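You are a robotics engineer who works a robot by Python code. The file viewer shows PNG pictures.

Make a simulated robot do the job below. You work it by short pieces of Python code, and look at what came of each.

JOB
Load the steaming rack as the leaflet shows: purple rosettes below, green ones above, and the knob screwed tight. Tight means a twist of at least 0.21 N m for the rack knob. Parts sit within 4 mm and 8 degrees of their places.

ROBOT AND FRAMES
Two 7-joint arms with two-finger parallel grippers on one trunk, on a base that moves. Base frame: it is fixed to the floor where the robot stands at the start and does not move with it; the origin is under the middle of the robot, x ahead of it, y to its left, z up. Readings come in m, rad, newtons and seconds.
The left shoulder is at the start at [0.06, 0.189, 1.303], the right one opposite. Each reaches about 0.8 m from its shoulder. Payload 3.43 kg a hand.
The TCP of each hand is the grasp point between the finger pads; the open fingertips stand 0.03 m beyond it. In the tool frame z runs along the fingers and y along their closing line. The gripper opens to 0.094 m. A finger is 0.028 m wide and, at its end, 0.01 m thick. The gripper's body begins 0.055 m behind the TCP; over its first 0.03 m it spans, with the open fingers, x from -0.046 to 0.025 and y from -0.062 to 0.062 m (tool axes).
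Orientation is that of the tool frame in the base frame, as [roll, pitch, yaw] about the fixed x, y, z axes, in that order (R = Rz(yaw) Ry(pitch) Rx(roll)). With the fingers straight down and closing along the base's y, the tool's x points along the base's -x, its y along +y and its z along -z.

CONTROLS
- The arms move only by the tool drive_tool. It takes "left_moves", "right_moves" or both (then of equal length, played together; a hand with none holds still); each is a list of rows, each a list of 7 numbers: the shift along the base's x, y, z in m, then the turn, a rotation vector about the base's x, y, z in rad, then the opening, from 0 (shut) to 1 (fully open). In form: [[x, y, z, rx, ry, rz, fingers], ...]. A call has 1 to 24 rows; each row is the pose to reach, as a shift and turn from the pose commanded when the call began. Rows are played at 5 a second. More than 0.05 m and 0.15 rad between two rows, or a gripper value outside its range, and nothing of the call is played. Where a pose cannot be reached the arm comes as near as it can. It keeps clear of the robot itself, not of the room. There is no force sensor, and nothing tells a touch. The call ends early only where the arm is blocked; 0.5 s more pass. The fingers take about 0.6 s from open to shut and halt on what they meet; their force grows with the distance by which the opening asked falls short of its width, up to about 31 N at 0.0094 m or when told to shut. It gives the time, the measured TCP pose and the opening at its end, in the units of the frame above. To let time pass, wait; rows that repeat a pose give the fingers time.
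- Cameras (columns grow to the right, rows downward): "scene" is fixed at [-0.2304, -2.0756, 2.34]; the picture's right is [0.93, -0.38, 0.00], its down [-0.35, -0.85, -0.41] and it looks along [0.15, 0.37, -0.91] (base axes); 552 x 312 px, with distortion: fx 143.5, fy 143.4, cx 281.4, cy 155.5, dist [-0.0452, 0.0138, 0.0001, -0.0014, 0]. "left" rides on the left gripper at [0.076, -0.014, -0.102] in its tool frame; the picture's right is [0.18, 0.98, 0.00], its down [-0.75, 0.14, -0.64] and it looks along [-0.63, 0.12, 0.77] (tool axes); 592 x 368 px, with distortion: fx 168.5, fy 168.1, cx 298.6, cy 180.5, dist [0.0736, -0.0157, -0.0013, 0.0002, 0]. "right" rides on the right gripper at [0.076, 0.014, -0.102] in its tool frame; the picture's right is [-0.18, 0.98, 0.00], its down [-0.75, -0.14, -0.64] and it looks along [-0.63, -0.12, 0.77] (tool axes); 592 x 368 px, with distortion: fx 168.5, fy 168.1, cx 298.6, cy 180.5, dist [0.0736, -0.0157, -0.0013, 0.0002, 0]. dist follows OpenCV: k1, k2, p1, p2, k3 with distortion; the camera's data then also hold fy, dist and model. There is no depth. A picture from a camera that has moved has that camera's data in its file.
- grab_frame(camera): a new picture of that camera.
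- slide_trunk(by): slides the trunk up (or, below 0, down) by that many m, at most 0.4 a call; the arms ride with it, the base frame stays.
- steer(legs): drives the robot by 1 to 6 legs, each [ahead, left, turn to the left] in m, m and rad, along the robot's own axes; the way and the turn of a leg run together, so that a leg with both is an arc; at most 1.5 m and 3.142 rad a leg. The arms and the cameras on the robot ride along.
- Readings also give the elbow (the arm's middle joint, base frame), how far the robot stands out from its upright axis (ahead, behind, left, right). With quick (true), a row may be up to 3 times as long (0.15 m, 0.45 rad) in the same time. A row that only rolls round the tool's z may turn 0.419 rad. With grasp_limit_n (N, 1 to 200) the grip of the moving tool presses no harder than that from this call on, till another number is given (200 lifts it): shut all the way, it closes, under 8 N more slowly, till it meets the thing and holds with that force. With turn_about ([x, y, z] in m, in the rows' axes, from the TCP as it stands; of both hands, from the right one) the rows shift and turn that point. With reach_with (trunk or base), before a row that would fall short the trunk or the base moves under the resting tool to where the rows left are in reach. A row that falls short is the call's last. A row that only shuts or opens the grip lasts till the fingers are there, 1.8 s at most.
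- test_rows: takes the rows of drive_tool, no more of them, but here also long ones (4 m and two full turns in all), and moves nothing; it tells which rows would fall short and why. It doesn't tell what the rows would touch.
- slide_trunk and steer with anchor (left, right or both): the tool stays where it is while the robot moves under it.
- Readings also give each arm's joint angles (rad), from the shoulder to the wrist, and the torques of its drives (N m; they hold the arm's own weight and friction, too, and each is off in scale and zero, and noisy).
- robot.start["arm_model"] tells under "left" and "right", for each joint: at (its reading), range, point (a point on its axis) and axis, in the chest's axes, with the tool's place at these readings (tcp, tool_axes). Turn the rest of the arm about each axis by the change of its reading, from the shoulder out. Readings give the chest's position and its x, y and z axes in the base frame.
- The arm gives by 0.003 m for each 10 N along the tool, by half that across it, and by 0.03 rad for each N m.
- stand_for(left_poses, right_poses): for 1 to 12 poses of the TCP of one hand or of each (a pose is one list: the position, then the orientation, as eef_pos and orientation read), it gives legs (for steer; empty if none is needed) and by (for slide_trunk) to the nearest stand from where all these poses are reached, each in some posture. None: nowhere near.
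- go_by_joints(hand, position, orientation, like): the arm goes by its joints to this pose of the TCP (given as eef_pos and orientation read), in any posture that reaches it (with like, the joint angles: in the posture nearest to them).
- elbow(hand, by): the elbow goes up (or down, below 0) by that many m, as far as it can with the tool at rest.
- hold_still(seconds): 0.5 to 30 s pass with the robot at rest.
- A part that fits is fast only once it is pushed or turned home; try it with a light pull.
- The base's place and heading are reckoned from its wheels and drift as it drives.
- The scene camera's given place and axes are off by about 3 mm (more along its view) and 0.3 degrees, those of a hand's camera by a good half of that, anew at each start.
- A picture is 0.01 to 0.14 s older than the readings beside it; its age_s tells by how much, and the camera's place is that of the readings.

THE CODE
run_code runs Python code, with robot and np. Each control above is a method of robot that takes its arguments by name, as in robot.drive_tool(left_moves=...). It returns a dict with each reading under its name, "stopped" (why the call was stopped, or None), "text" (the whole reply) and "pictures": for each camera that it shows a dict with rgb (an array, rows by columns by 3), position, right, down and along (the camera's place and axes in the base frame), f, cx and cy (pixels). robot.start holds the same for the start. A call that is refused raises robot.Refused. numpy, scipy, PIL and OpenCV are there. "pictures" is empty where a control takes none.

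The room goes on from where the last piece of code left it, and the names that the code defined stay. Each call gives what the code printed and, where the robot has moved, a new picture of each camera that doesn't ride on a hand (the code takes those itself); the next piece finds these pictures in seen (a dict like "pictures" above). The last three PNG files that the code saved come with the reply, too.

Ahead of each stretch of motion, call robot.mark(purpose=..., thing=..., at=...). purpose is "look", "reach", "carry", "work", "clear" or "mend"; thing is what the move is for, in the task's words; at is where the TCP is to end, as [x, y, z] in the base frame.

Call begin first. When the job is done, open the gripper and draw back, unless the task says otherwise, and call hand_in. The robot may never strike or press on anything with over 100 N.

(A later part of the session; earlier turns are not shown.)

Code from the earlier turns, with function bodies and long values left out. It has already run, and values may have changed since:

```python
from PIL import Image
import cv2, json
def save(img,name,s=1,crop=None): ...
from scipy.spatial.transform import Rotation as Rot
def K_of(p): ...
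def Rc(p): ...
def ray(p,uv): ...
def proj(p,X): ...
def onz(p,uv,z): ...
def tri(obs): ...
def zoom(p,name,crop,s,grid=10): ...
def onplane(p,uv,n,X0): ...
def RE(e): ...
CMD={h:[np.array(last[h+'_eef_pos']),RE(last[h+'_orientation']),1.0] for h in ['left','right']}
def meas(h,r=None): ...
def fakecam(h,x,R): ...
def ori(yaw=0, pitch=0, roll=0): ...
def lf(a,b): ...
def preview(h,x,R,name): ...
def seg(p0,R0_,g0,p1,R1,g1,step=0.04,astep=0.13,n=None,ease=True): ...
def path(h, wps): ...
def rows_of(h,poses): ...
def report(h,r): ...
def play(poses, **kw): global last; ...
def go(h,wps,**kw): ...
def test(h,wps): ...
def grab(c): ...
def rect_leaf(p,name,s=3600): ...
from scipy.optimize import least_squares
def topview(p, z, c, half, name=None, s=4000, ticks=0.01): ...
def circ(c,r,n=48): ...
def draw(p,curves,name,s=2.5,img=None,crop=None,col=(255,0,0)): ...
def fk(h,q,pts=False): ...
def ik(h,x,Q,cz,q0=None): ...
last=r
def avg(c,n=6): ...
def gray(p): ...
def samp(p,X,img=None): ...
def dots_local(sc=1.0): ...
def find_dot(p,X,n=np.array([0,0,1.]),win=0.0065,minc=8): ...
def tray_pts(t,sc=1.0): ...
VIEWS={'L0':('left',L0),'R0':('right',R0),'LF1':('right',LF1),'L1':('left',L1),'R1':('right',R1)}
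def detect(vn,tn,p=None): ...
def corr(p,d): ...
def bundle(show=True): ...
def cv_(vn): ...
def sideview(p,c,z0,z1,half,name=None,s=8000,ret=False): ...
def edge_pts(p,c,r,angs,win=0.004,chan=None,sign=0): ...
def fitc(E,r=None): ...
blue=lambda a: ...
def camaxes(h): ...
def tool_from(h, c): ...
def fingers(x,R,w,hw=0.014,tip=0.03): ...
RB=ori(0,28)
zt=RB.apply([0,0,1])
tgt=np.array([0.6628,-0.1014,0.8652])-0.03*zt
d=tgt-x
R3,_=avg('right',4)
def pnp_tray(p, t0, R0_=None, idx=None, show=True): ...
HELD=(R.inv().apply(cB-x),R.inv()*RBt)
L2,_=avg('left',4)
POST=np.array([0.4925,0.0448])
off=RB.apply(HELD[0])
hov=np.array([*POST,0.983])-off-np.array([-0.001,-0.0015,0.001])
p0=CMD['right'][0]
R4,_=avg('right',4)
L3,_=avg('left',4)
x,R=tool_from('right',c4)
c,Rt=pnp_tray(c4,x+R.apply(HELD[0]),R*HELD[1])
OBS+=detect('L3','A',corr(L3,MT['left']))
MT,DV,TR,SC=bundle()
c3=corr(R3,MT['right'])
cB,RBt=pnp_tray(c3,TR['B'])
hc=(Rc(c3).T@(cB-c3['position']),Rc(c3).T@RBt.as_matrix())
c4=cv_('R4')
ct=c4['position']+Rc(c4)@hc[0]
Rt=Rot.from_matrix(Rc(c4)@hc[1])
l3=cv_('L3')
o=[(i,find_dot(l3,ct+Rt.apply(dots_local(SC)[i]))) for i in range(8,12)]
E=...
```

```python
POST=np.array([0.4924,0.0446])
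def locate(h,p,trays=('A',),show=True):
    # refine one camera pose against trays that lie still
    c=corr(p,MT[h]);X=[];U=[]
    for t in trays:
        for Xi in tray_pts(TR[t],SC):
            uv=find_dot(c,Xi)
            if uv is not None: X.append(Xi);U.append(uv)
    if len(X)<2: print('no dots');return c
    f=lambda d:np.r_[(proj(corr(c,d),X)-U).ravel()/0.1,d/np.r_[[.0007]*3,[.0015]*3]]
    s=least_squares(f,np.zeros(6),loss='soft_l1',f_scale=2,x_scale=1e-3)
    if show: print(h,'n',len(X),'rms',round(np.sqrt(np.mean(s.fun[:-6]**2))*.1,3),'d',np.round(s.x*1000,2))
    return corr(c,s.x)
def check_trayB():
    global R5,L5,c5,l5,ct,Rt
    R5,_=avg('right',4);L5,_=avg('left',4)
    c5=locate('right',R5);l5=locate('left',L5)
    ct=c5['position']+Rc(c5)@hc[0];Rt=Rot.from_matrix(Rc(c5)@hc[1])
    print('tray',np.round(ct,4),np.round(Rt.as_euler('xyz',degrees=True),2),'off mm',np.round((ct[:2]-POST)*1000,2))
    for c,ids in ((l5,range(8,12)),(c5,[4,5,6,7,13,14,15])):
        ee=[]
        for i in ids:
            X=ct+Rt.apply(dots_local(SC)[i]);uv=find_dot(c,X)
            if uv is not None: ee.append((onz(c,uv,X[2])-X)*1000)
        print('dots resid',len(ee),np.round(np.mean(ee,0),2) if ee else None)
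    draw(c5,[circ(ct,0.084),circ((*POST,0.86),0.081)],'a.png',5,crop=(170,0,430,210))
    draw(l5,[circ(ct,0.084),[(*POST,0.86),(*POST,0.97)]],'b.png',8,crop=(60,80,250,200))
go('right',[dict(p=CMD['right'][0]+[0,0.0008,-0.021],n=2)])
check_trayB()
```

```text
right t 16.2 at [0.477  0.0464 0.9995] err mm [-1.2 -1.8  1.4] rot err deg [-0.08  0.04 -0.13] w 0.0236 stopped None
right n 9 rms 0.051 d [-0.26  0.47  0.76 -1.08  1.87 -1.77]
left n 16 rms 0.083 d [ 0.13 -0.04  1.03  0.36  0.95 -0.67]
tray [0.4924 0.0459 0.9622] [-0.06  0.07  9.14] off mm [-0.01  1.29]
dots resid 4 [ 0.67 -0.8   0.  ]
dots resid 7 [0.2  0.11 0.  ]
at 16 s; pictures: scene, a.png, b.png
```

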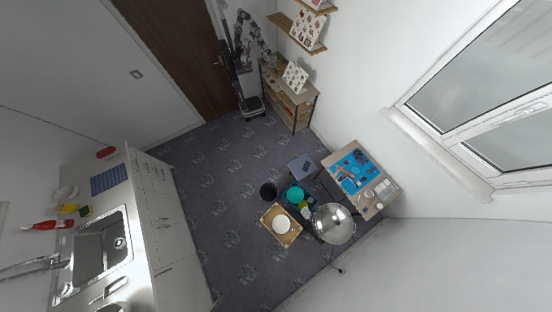

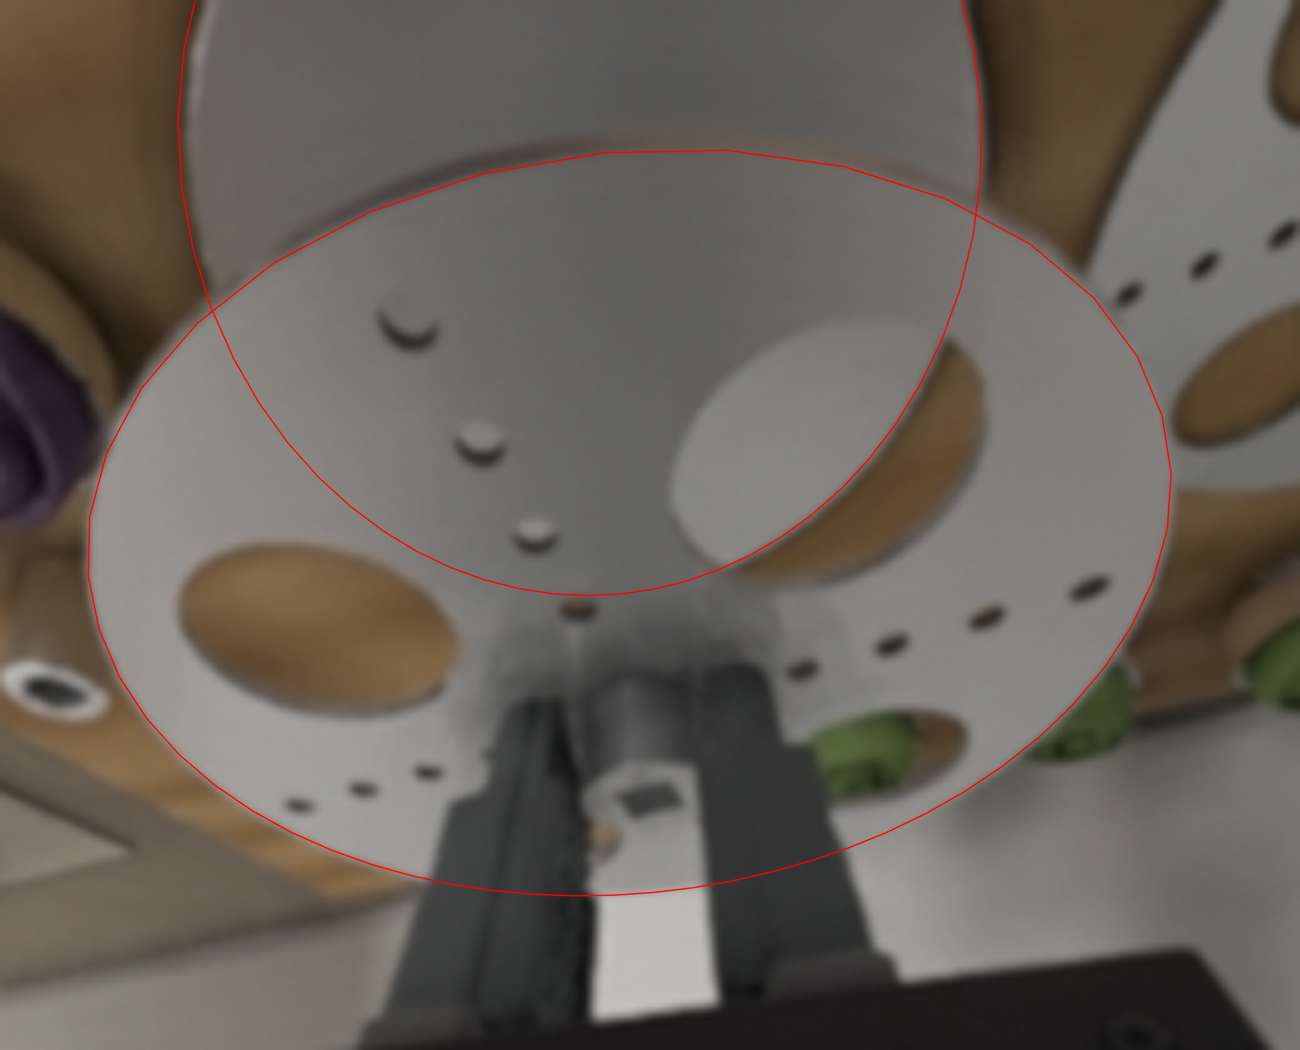

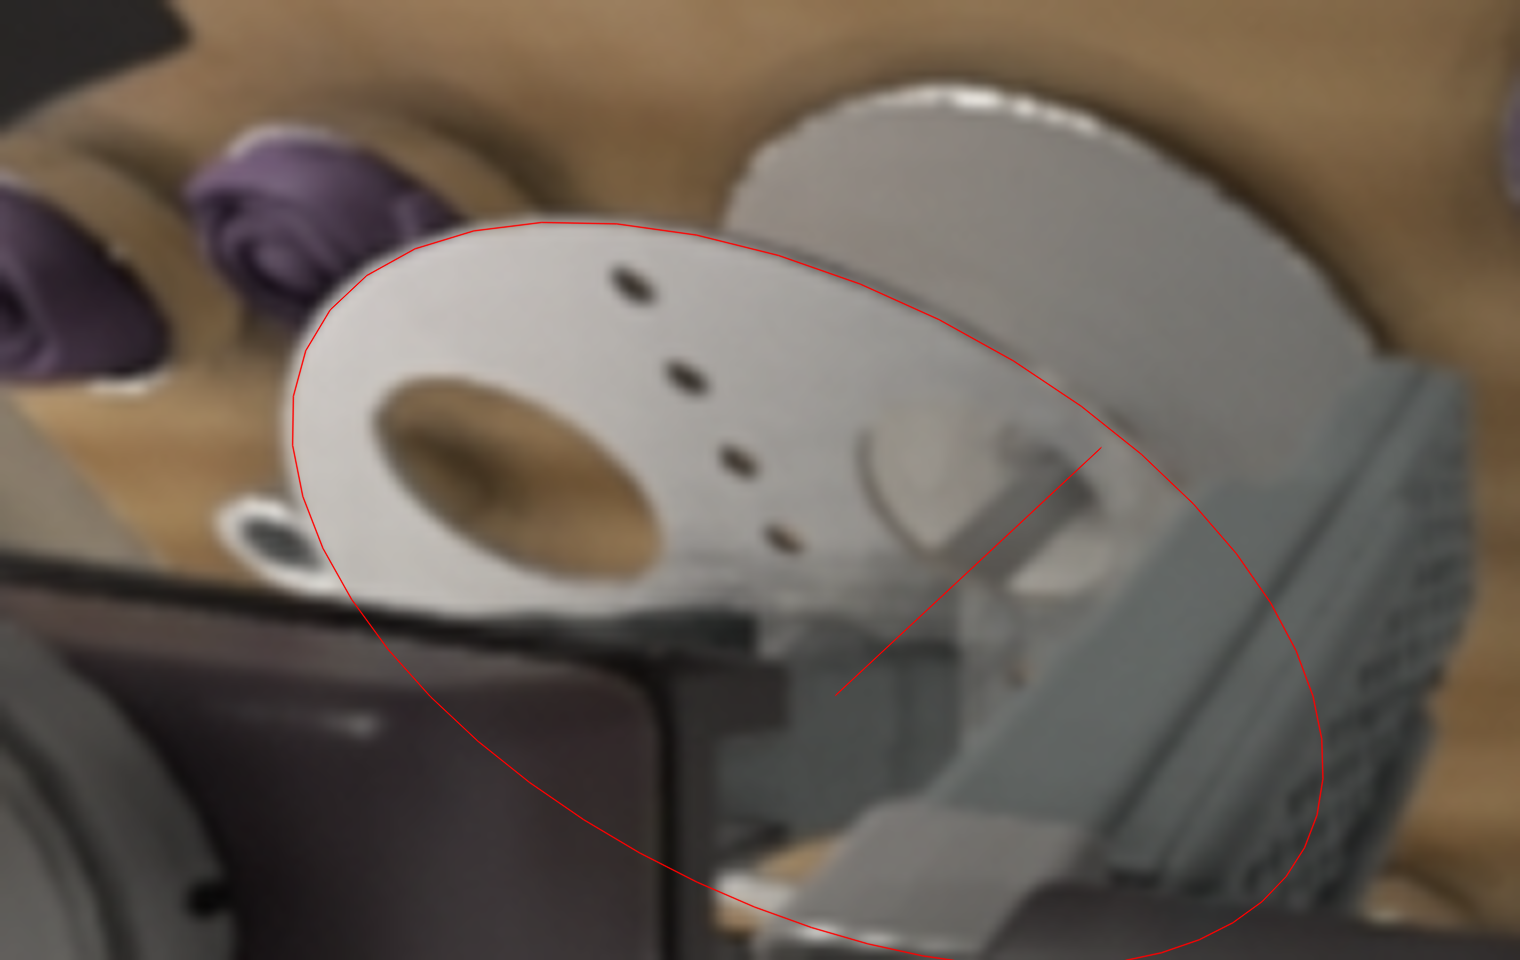

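```python
for nm,c in (('R4',cv_('R4')),('R5',c5)):
  for z in [0.858,0.859,0.860]:
    E=edge_pts(c,(0.4925,0.0448,z),0.081,np.r_[np.arange(-125,-70,3),np.arange(85,135,3),np.arange(15,60,3)],0.004,blue,-1);print(nm,z,fitc(E))
def post_lat(c,zs,P0):
    d=np.array([*P0,0])-c['position'];d[2]=0;d/=np.linalg.norm(d);e=np.array([d[1],-d[0],0])
    t=np.linspace(-.012,.012,97)
    I=samp(c,np.array([*P0,0])+t[None,:,None]*e+np.array(zs)[:,None,None]*np.array([0,0,1.])).mean(0)
    g=np.gradient(I);return t[np.argmin(g)]*1000,t[np.argmax(g)]*1000,e
print(post_lat(l5,np.arange(.885,.905,.001),POST),post_lat(cv_('L3'),np.arange(.915,.935,.001),POST),post_lat(cv_('L1'),np.arange(.915,.935,.001),POST))
im=topview(c5,0.859,POST,0.095,None,s=6000)
for r_ in [0.081]:
    cv2.circle(im,(570*16,570*16),int(r_*6000*16),(255,0,0),1,cv2.LINE_AA,4)
save(im,'a.png')
```

```text
R4 0.858 (array([0.49433267, 0.04533771, 0.08141448]), np.float64(0.15011822126554525), 40)
R4 0.859 (array([0.49364557, 0.04546801, 0.08106351]), np.float64(0.15129050959258872), 40)
R4 0.86 (array([0.49307663, 0.04546394, 0.08069224]), np.float64(0.1557515519645114), 38)
R5 0.858 (array([0.49443933, 0.04540824, 0.08159882]), np.float64(0.18035249671395637), 40)
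R5 0.859 (array([0.49373707, 0.04547221, 0.08119999]), np.float64(0.1507950419870896), 39)
R5 0.86 (array([0.49310556, 0.04557356, 0.0807322 ]), np.float64(0.14725226193110924), 42)
(np.float64(-6.500000000000001), np.float64(6.999999999999999), array([-0.67424758, -0.73850538,  0.        ])) (np.float64(-6.500000000000001), np.float64(6.749999999999999), array([-0.67422321, -0.73852763,  0.        ])) (np.float64(-6.75), np.float64(6.749999999999999), array([-0.67114233, -0.74132851,  0.        ]))
at 16 s; pictures: a.png
```

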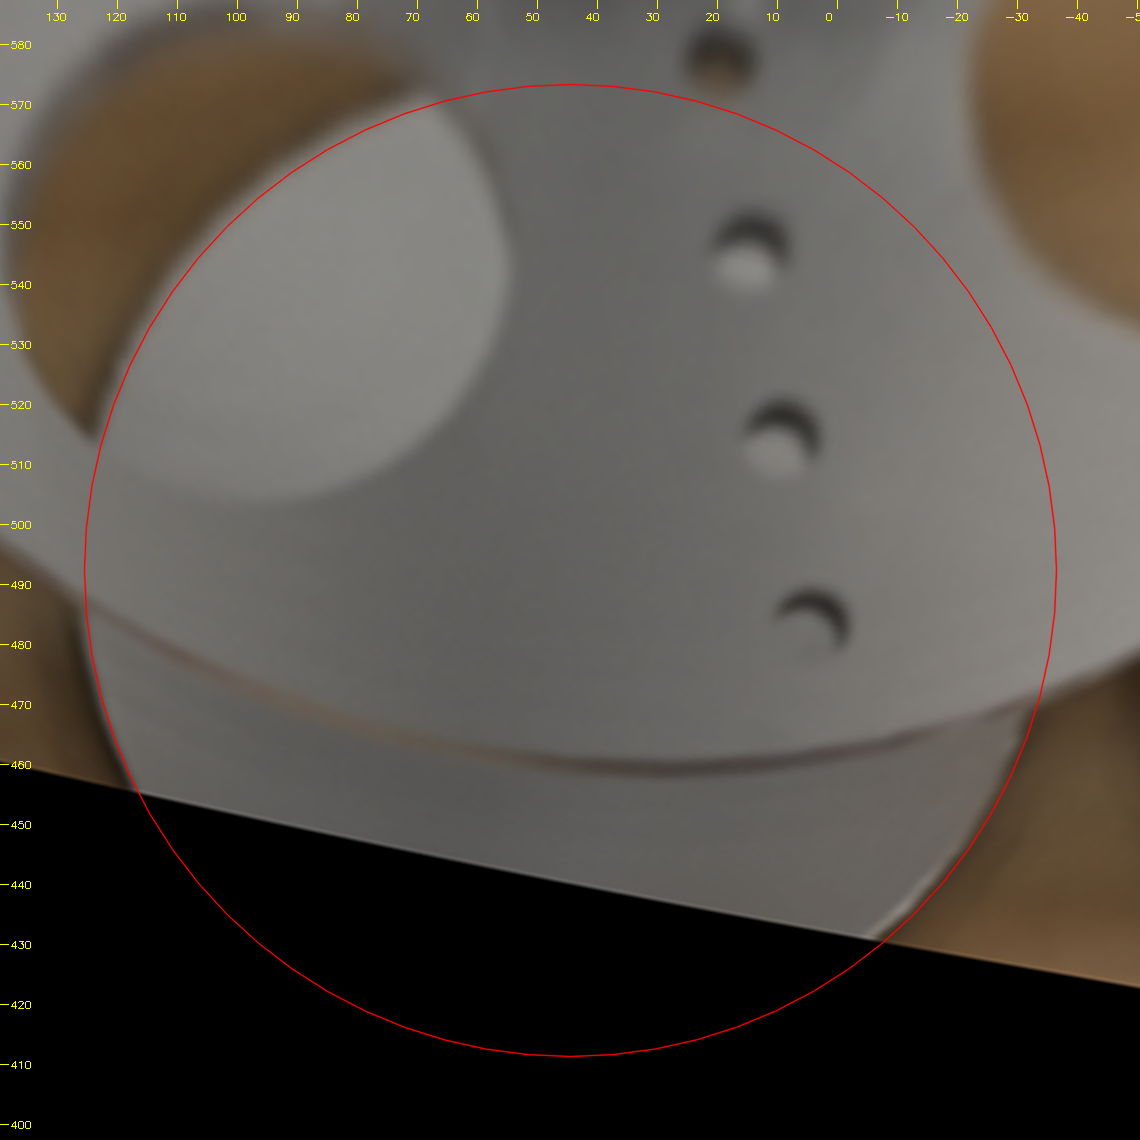

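```python
go('right',[dict(p=CMD['right'][0]+[-0.0005,-0.0005,-0.003],n=1),dict(p=CMD['right'][0]+[-0.0005,-0.0005,-0.013],n=3)])
print(last['right_joint torques'])
check_trayB()
print(post_lat(l5,np.arange(.88,.895,.001),POST))
```

```text
right t 17.3 at [0.4778 0.0458 0.9846] err mm [ 0.1 -1.9 -0.5] rot err deg [ 0.02 -0.02 -0.08] w 0.0236 stopped None
[0.89, -10.99, -10.15, -2.45, -0.14, -0.27, 0.0]
right n 10 rms 0.096 d [-0.27  1.74 -0.85  0.48  0.92 -0.9 ]
left n 16 rms 0.059 d [ 0.29 -0.03  0.69  0.4   1.25 -0.48]
tray [0.4908 0.0451 0.9504] [-0.11  0.03  9.21] off mm [-1.55  0.5 ]
dots resid 4 [ 0.99 -1.05  0.  ]
dots resid 7 [0.15 0.21 0.  ]
(np.float64(-7.0), np.float64(0.7500000000000007), array([-0.67425047, -0.73850275,  0.        ]))
at 17 s; pictures: scene, a.png, b.png
```

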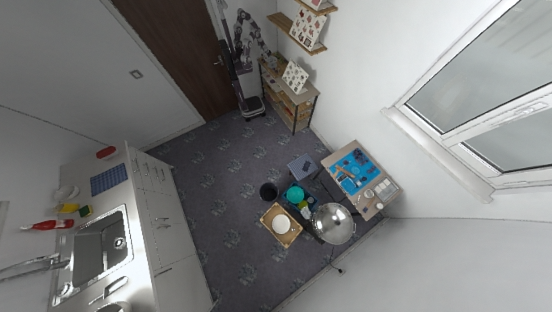

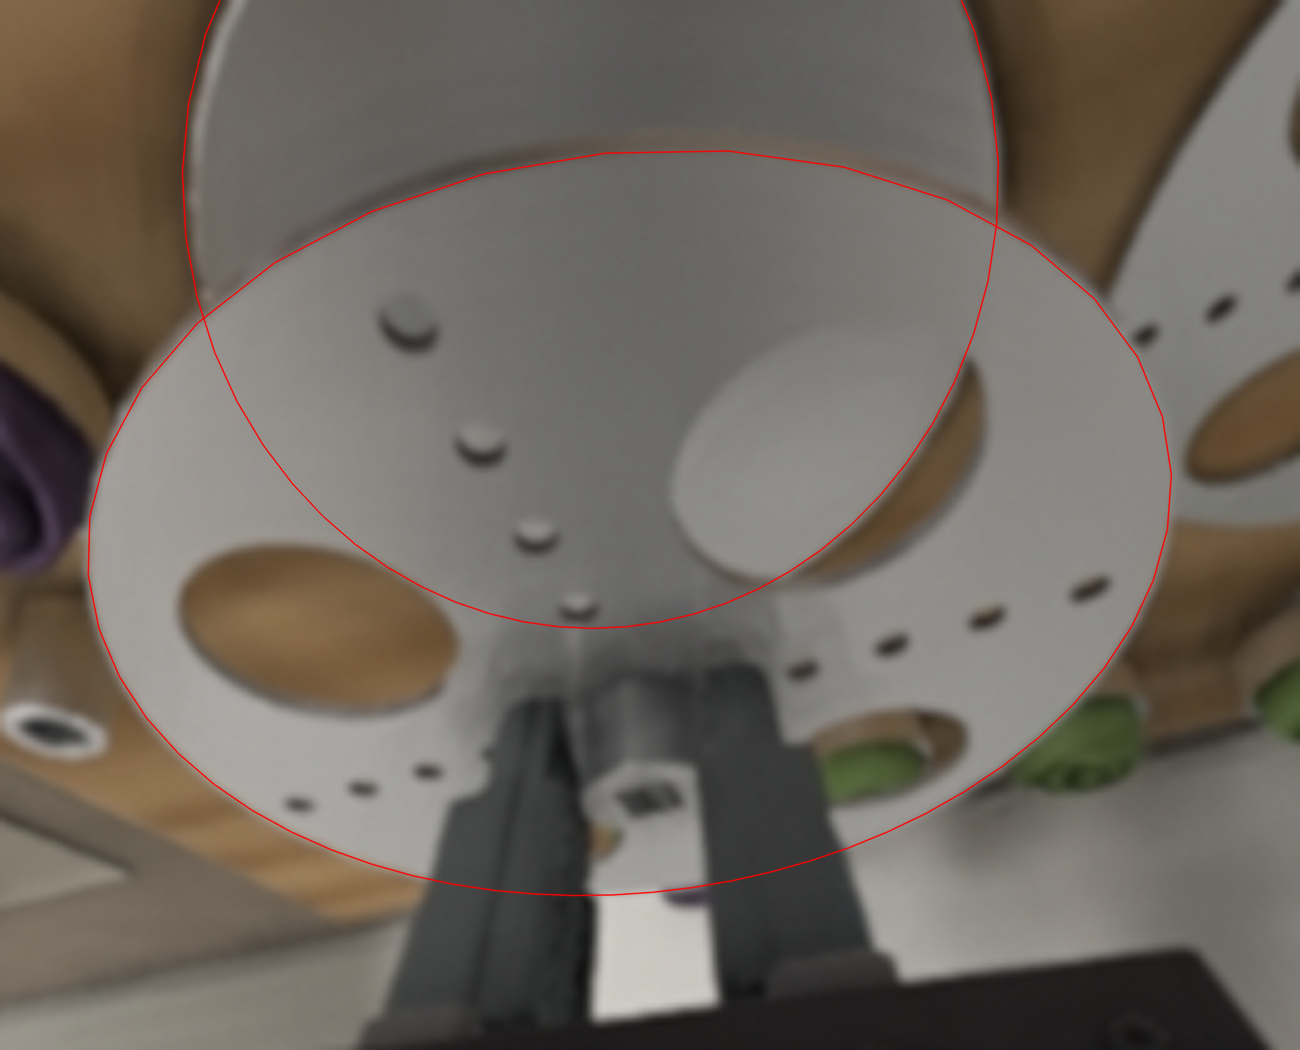

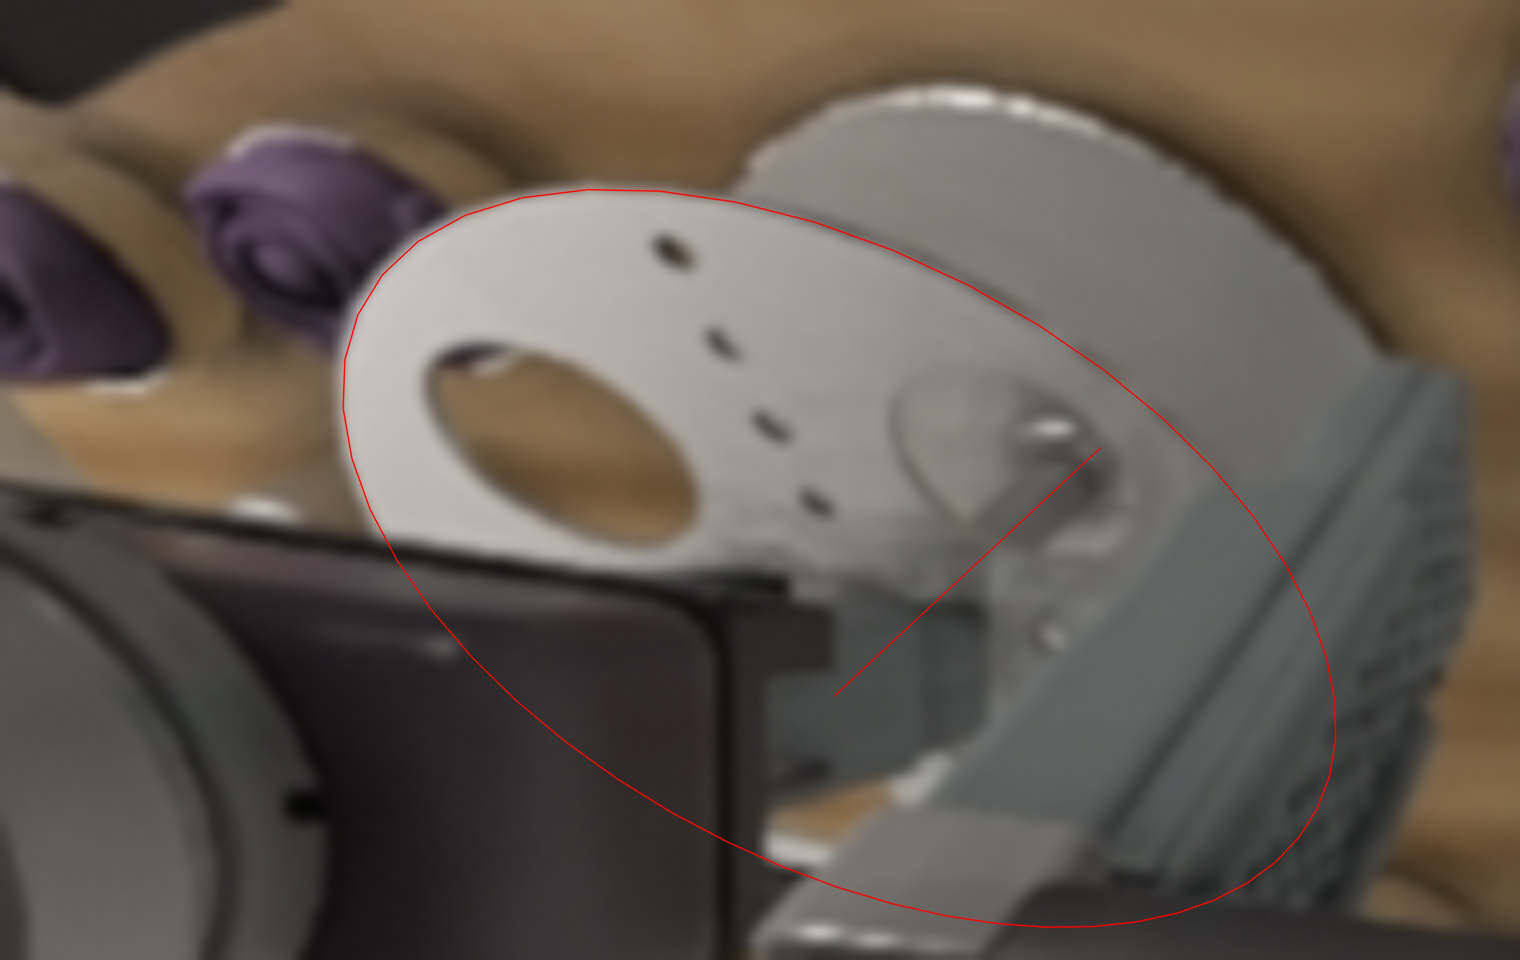

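```python
p0=CMD['right'][0]
go('right',[dict(p=p0+[0.0003,-0.0003,-0.066],n=5),dict(p=p0+[0.0003,-0.0003,-0.0745],n=2)])
print(last['right_joint torques'],last['right_joint angles'])
check_trayB()
save(R5['rgb'],'c.png',2.5)
```

```text
right t 19.0 at [0.4762 0.0453 0.9166] err mm [-1.8 -2.1  6. ] rot err deg [-0.03 -0.42 -0.11] w 0.0236 stopped None
[-0.17, -7.52, -5.12, -0.42, 0.15, 0.17, 0.07] [-0.635, 0.593, 0.808, 1.309, 1.641, -0.288, -1.065]
right n 10 rms 0.083 d [-0.15  1.16 -0.05  1.4   0.3  -1.5 ]
left n 16 rms 0.069 d [-0.22 -0.24  0.3   0.62  0.58 -0.29]
tray [0.4913 0.0451 0.8805] [-0.19 -0.27  9.1 ] off mm [-1.14  0.49]
dots resid 4 [ 0.39 -0.21  0.  ]
dots resid 7 [0.17 0.11 0.  ]
at 19 s; pictures: scene, a.png, b.png, c.png
```

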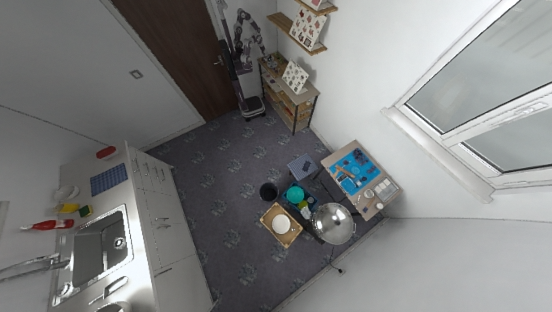

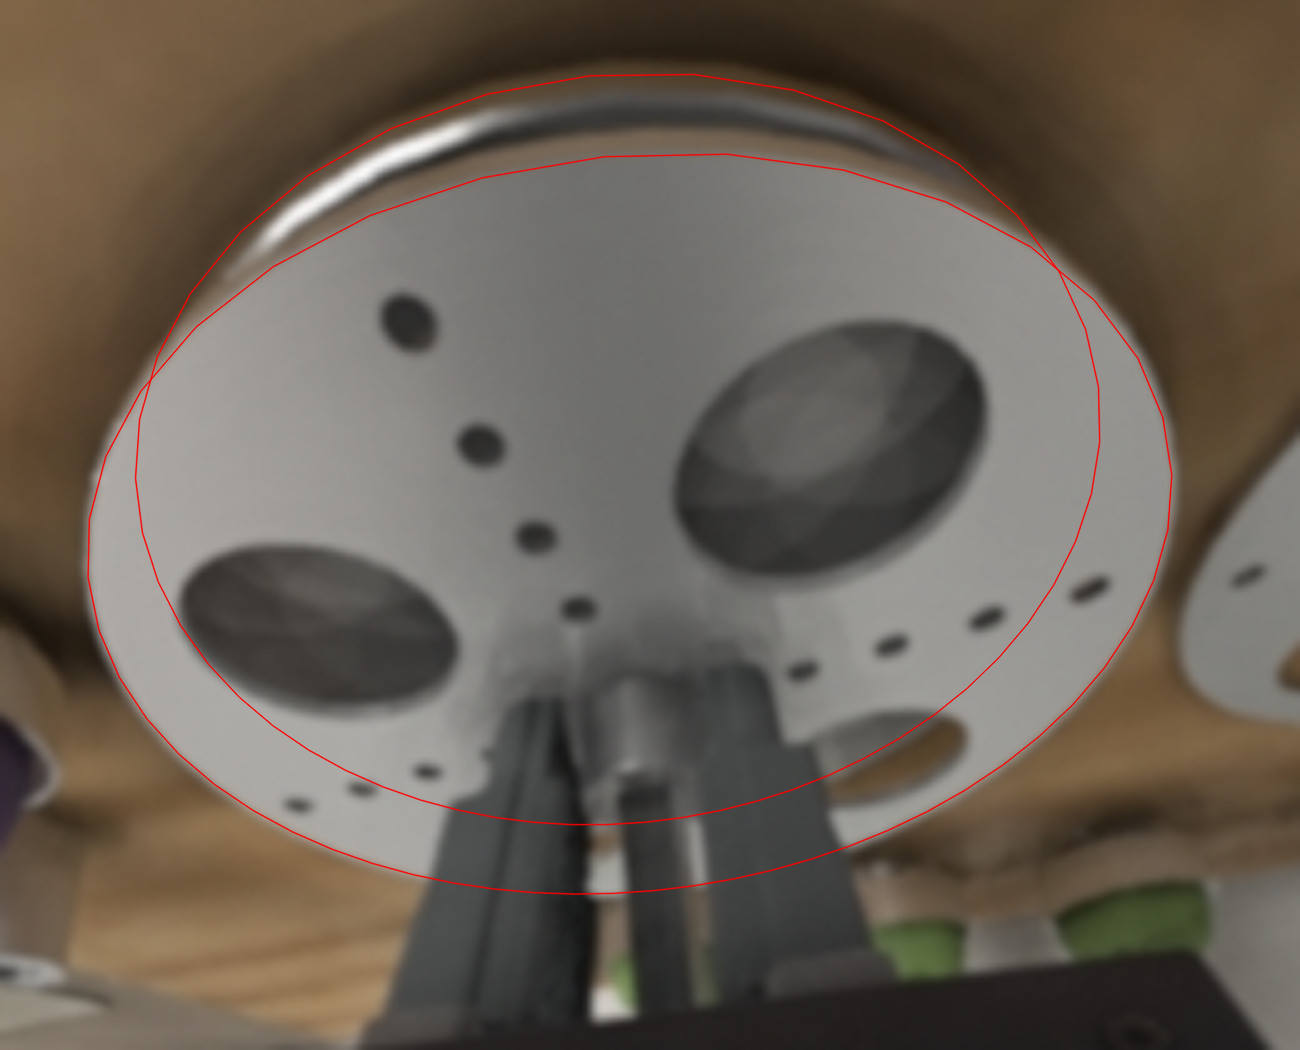

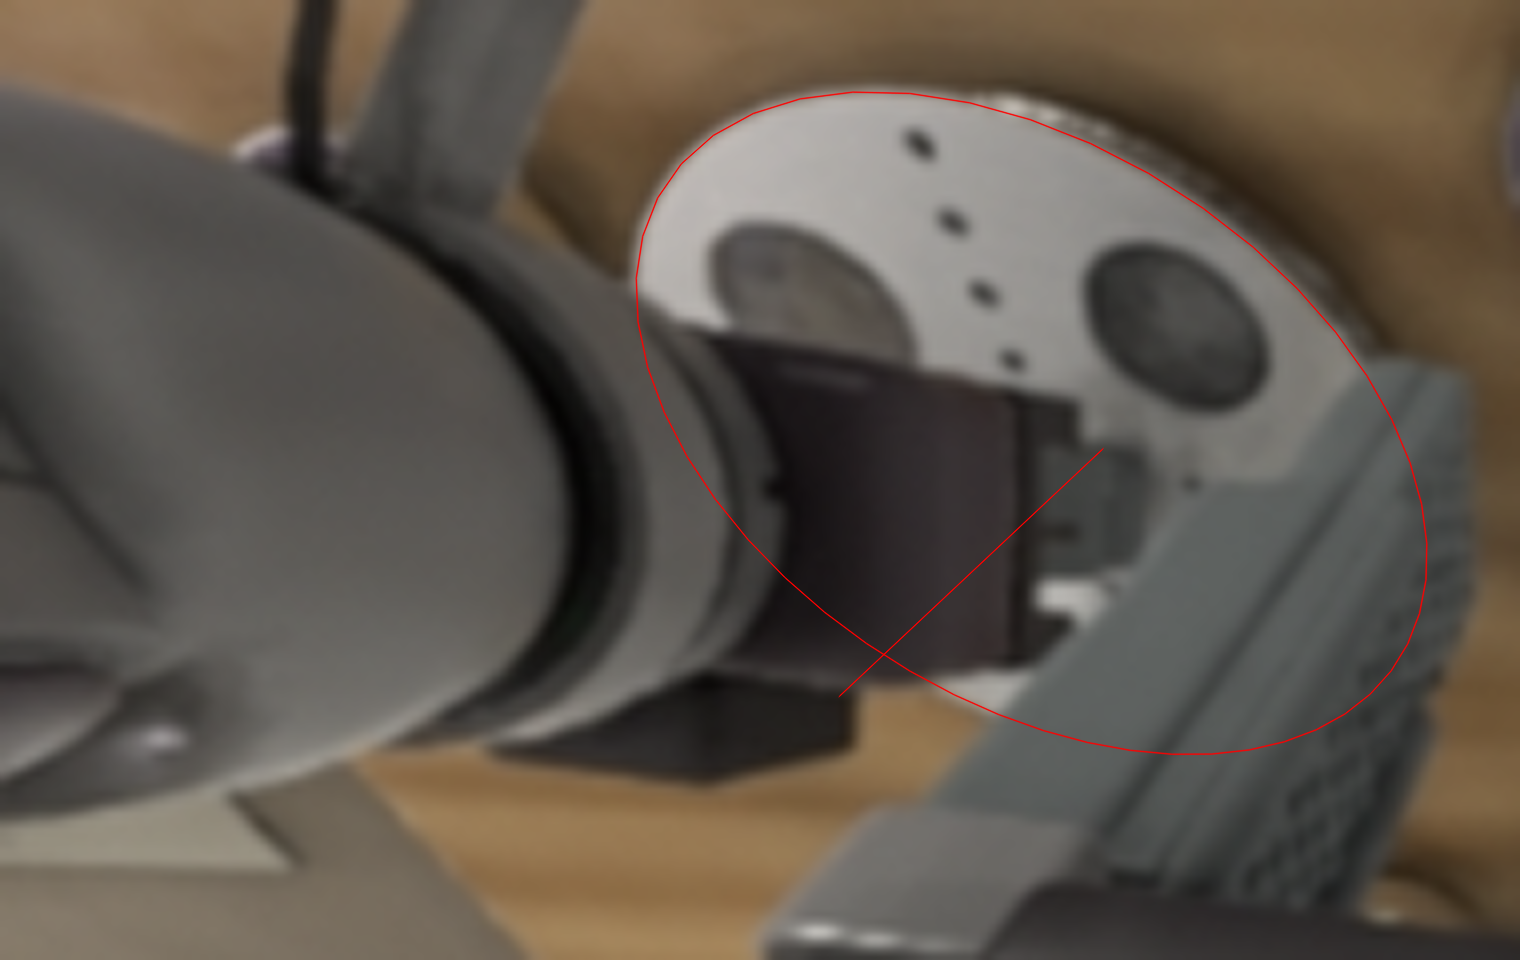

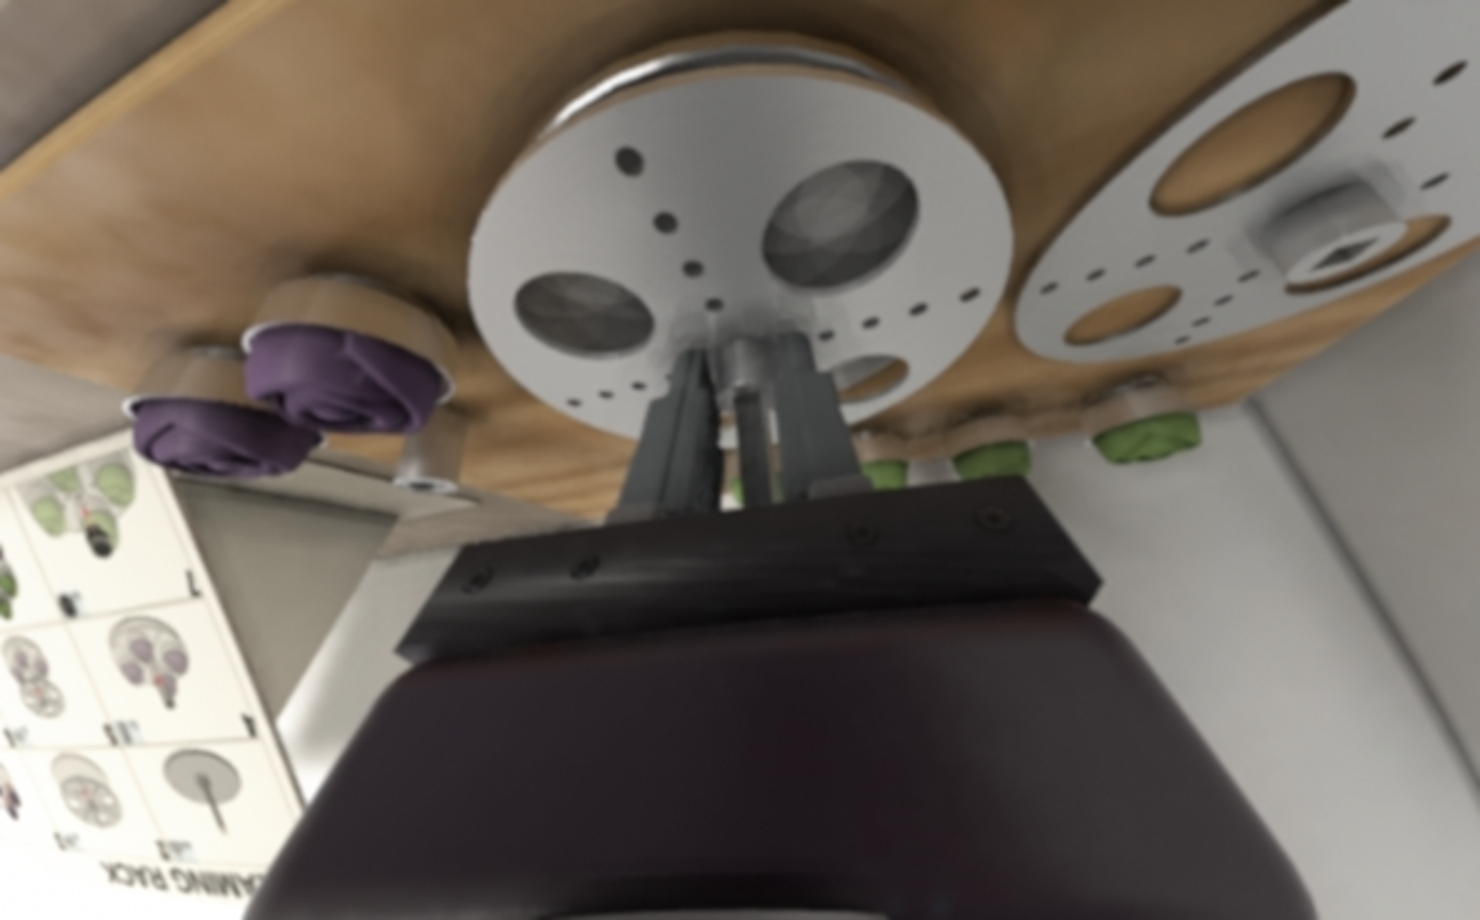

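```python
R6,c6,l6=R5,c5,l5
a=sideview(c6,(0.463,-0.083),0.84,0.91,0.04,s=8000)
b=sideview(corr(R3,MT['right']),(0.64,0.02),0.84,0.91,0.04,s=8000)
c=sideview(c6,(0.634,0.259),0.84,0.91,0.04,s=8000)
d=sideview(c6,(0.536,-0.122),0.84,0.91,0.04,s=8000)
Image.fromarray(np.vstack([np.hstack([a,b]),np.hstack([c,d])])).save('a.png')
ims=[topview(cv_(vn),0.879,cc,0.04,None,s=6000) for vn,cc in [('L1',(0.393,0.175)),('L1',(0.463,-0.083)),('L1',(0.481,-0.155)),('R0',(0.393,0.175)),('R4',(0.463,-0.083)),('R4',(0.481,-0.155))]]
Image.fromarray(np.vstack([np.hstack(ims[:3]),np.hstack(ims[3:])])).save('b.png')
```

```text
azimuth -54.28843084614077
azimuth 44.43969213320074
azimuth 36.052888286598545
azimuth -45.984485282583755
at 19 s; pictures: a.png, b.png
```

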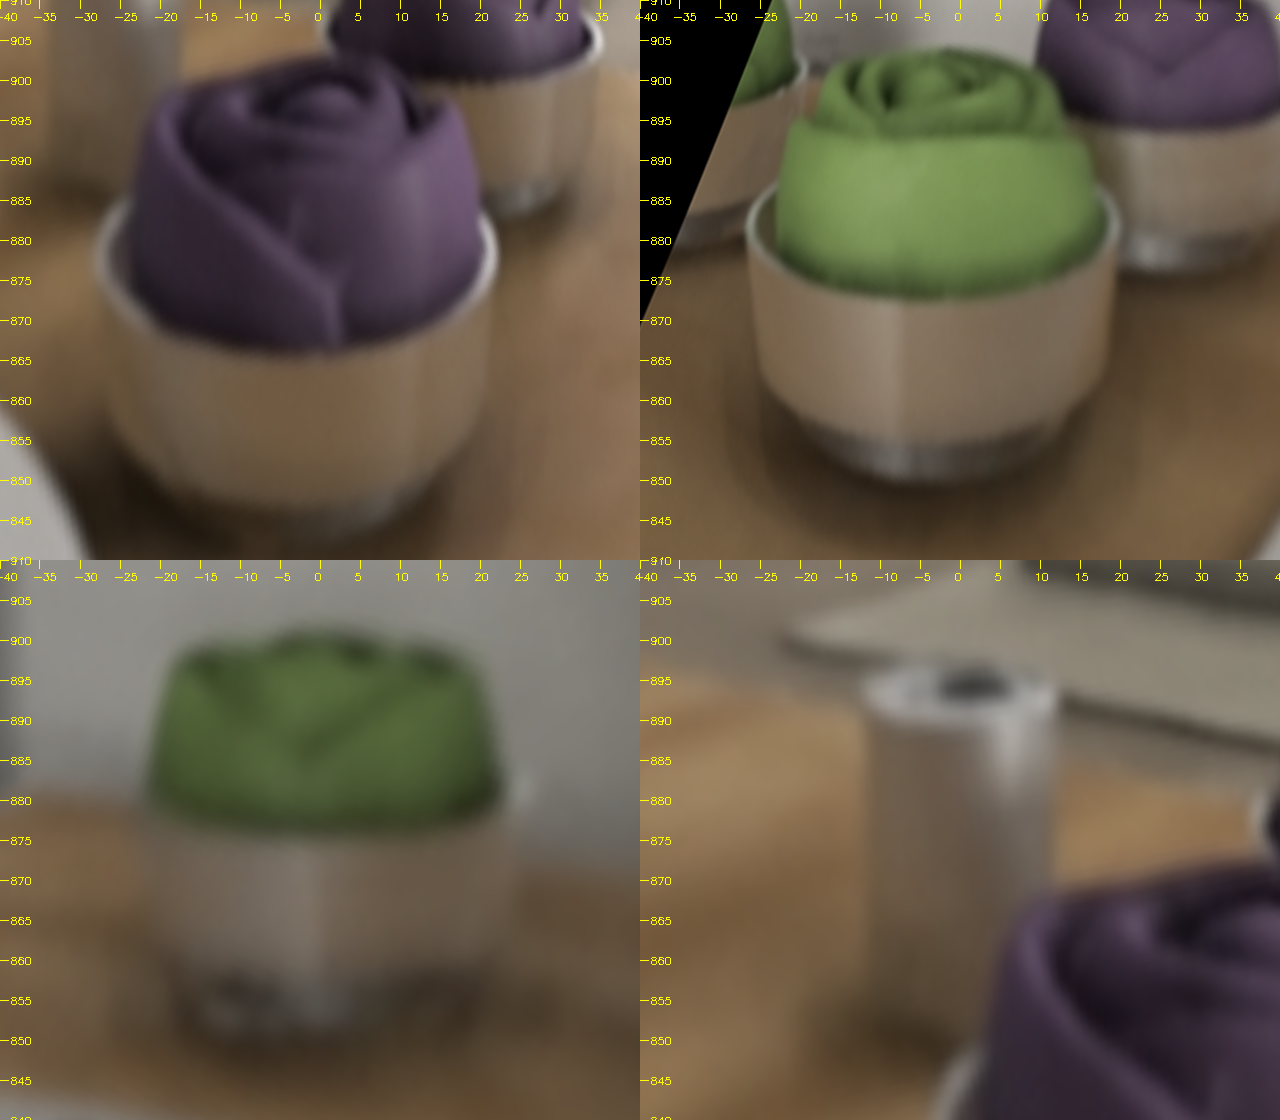

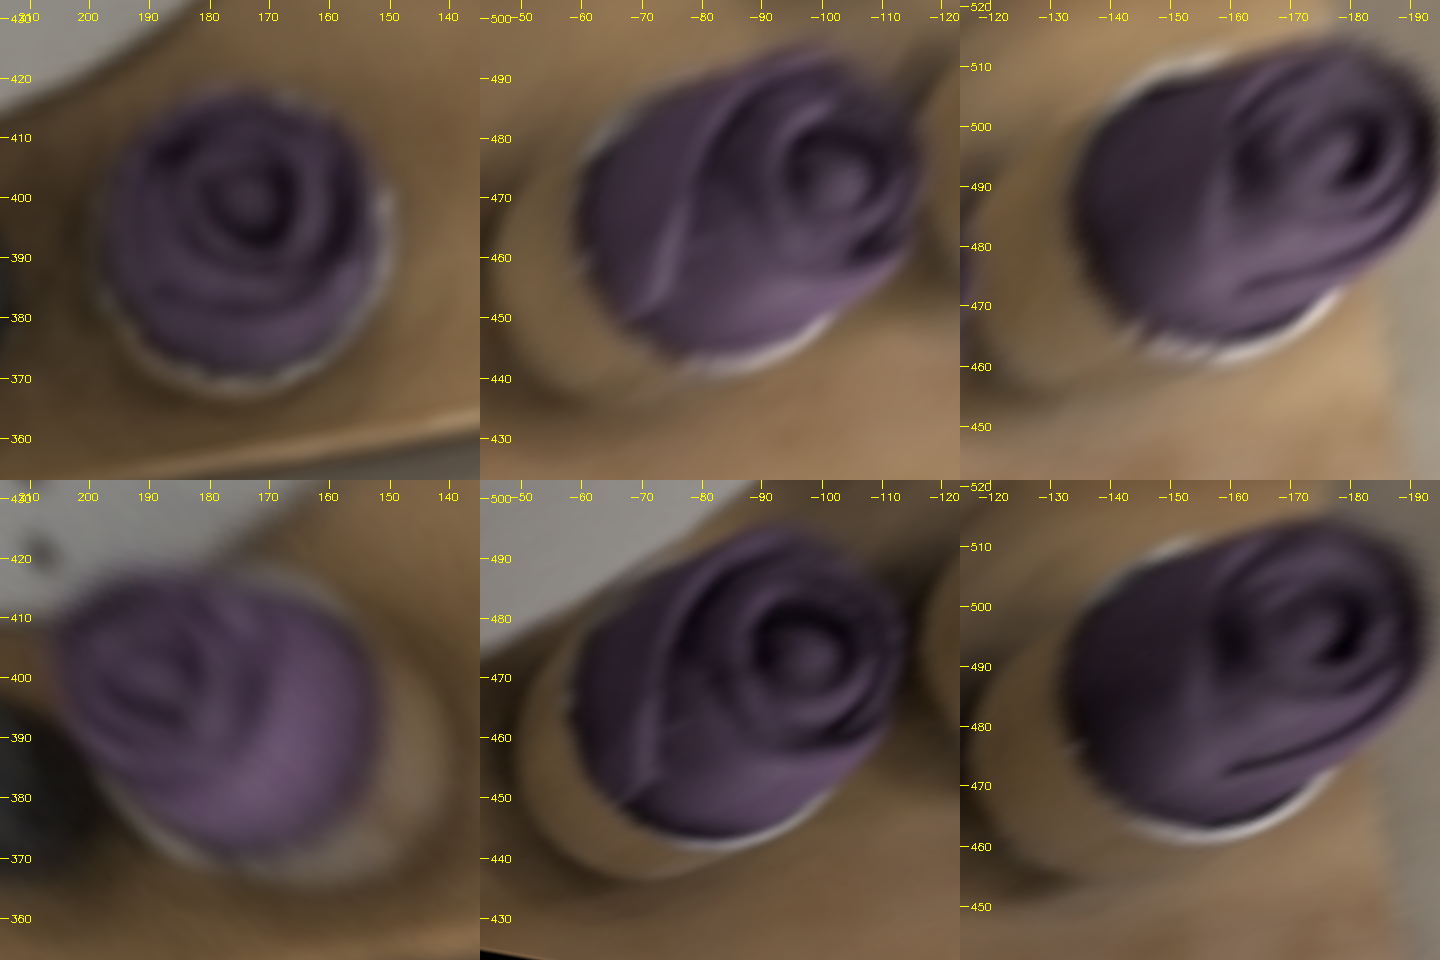

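```python
chP=lambda a:(a[...,2]-a[...,1]*0.9)/(a.sum(2)+30)*300
chG=lambda a:(a[...,1]-a[...,0])/(a.sum(2)+30)*300
def rim_edge(c,cen,z,kind,span=65,r=0.0235,win=0.005):
    d=c['position'][:2]-cen[:2];a0=np.degrees(np.arctan2(d[1],d[0]))
    E=edge_pts(c,(*cen[:2],z),r,a0+np.arange(-span,span+1,5),win,chP if kind=='p' else chG,-1)
    return E
CUP={'p1':(0.393,0.175),'p2':(0.466,-0.082),'p3':(0.486,-0.157),'p4':(0.704,0.030),'g1':(0.636,0.259),'g2':(0.642,0.176),'g3':(0.648,0.098),'g4':(0.640,0.023)}
CUP={k:np.array(x) for k,x in CUP.items()}
CV={vn:cv_(vn) for vn in VIEWS};CV['R6']=c6;CV['R3']=corr(R3,MT['right'])
use={'p1':['L0','L1','L3','R0'],'p2':['L0','L1','R0','R4','R6'],'p3':['L0','L1','R0','R4'],'p4':['R2','R3','LF1'],'g1':['L0','R0','R4','R6'],'g2':['L0','R1'],'g3':['L0','R1','LF1'],'g4':['R1','R2','R3','LF1']}
ZR,RR=0.880,0.0235
for it in range(2):
    D={k:[(vn,proj(CV[vn],rim_edge(CV[vn],CUP[k],ZR,k[0],55)[:,:3])) for vn in use[k]] for k in CUP}
    ks=list(CUP)
    def f(x):
        r=[]
        for i,k in enumerate(ks):
            for vn,uv in D[k]:
                X=onz(CV[vn],uv,x[-2]);dist=np.linalg.norm(X-CV[vn]['position'],axis=1)
                el=(CV[vn]['position'][2]-x[-2])/dist
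                r.append((np.hypot(X[:,0]-x[2*i],X[:,1]-x[2*i+1])-x[-1])*168/dist*np.sqrt(el)/0.2)
        return np.concatenate(r)
    s=least_squares(f,np.r_[np.concatenate([CUP[k] for k in ks]),ZR,RR],loss='cauchy',x_scale=1e-3)
    CUP={k:s.x[2*i:2*i+2] for i,k in enumerate(ks)};ZR,RR=s.x[-2:]
print({k:np.round(x,4) for k,x in CUP.items()},ZR,RR,np.median(np.abs(s.fun))*.2)
# tray holes, from tray A
for vn in ['L1','L3']:
  for k in range(4):
    a=TR['A'][3]+np.pi/4+k*np.pi/2;h0=TR['A'][:3]+0.054*np.array([np.cos(a),np.sin(a),0])
    E=edge_pts(CV[vn],h0,0.019,np.arange(0,360,10),0.004,blue,1);q,_,_=fitc(E)
    d=q[:2]-TR['A'][:2];print(vn,k,np.round(np.hypot(*d),4),np.round(np.degrees(np.arctan2(d[1],d[0])-TR['A'][3]),1),round(q[2],4))
draw(CV['R1'],[circ((*CUP[k],ZR),RR) for k in CUP],'a.png',5,crop=(330,20,592,180))
draw(CV['R6'],[circ((*CUP[k],ZR),RR) for k in CUP],'b.png',3,crop=(20,60,520,220))
```

```text
Traceback (most recent call last):
  File "code28", line 14, in <module>
    D={k:[(vn,proj(CV[vn],rim_edge(CV[vn],CUP[k],ZR,k[0],55)[:,:3])) for vn in use[k]] for k in CUP}
                          ~~~~~~~~~~~~~~~~~~~~~~~~~~~~~~~~~~^^^^^^
IndexError: too many indices for array: array is 1-dimensional, but 2 were indexed
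at 19 s; pictures: none, as the robot has not moved
```

```python
ZR,RR=0.880,0.0235
for it in range(3):
    D={k:[] for k in CUP}
    for k in CUP:
        for vn in use[k]:
            E=rim_edge(CV[vn],CUP[k],ZR,k[0],55,RR,0.007 if it==0 else 0.004)
            if len(E)>5: D[k].append((vn,proj(CV[vn],E[:,:3])))
    ks=list(CUP)
    def f(x):
        r=[]
        for i,k in enumerate(ks):
            for vn,uv in D[k]:
                X=onz(CV[vn],uv,x[-2]);dist=np.linalg.norm(X-CV[vn]['position'],axis=1)
                el=(CV[vn]['position'][2]-x[-2])/dist
                r.append((np.hypot(X[:,0]-x[2*i],X[:,1]-x[2*i+1])-x[-1])*168/dist*np.sqrt(el)/0.2)
        return np.concatenate(r)
    s=least_squares(f,np.r_[np.concatenate([CUP[k] for k in ks]),ZR,RR],loss='cauchy',x_scale=1e-3)
    CUP={k:s.x[2*i:2*i+2] for i,k in enumerate(ks)};ZR,RR=s.x[-2:]
print({k:[(a,len(b)) for a,b in D[k]] for k in D})
print({k:np.round(x,4) for k,x in CUP.items()},ZR,RR,np.median(np.abs(s.fun))*.2)
for vn in ['L1','L3']:
  for k in range(4):
    a=TR['A'][3]+np.pi/4+k*np.pi/2;h0=TR['A'][:3]+0.054*np.array([np.cos(a),np.sin(a),0])
    E=edge_pts(CV[vn],h0,0.019,np.arange(0,360,10),0.004,blue,1);q,_,_=fitc(E)
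    d=q[:2]-TR['A'][:2];print(vn,k,np.round(np.hypot(*d),4),np.round(np.degrees(np.arctan2(d[1],d[0])-TR['A'][3]),1),round(q[2],4))
draw(CV['R1'],[circ((*CUP[k],ZR),RR) for k in CUP],'a.png',5,crop=(330,20,592,180))
draw(CV['R6'],[circ((*CUP[k],ZR),RR) for k in CUP],'b.png',3,crop=(20,60,520,220))
```

```text
{'p1': [('L0', 19), ('L1', 23), ('L3', 22), ('R0', 23)], 'p2': [('L0', 22), ('L1', 23), ('R0', 23), ('R4', 23), ('R6', 23)], 'p3': [('L0', 23), ('L1', 23), ('R0', 23), ('R4', 21)], 'p4': [('R2', 6), ('R3', 9), ('LF1', 13)], 'g1': [('L0', 23), ('R0', 23), ('R4', 23), ('R6', 20)], 'g2': [('L0', 23), ('R1', 23)], 'g3': [('L0', 14), ('LF1', 10)], 'g4': [('R1', 23), ('R2', 23), ('R3', 23), ('LF1', 21)]}
{'p1': array([0.394 , 0.1743]), 'p2': array([ 0.4656, -0.0825]), 'p3': array([ 0.4864, -0.1571]), 'p4': array([0.7039, 0.0368]), 'g1': array([0.6403, 0.2647]), 'g2': array([0.6507, 0.1837]), 'g3': array([0.6534, 0.0986]), 'g4': array([0.6464, 0.0293])} 0.8799836189104606 0.023360506502245252 0.1803204994725449
L1 0 0.0542 44.9 0.0194
L1 1 0.0542 135.0 0.0195
L1 2 0.0542 -134.9 0.0195
L1 3 0.0543 -45.2 0.0193
L3 0 0.0541 45.2 0.0193
L3 1 0.0544 135.1 0.0194
L3 2 0.0542 -135.0 0.0195
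L3 3 0.0541 -45.1 0.0193
at 19 s; pictures: a.png, b.png
```

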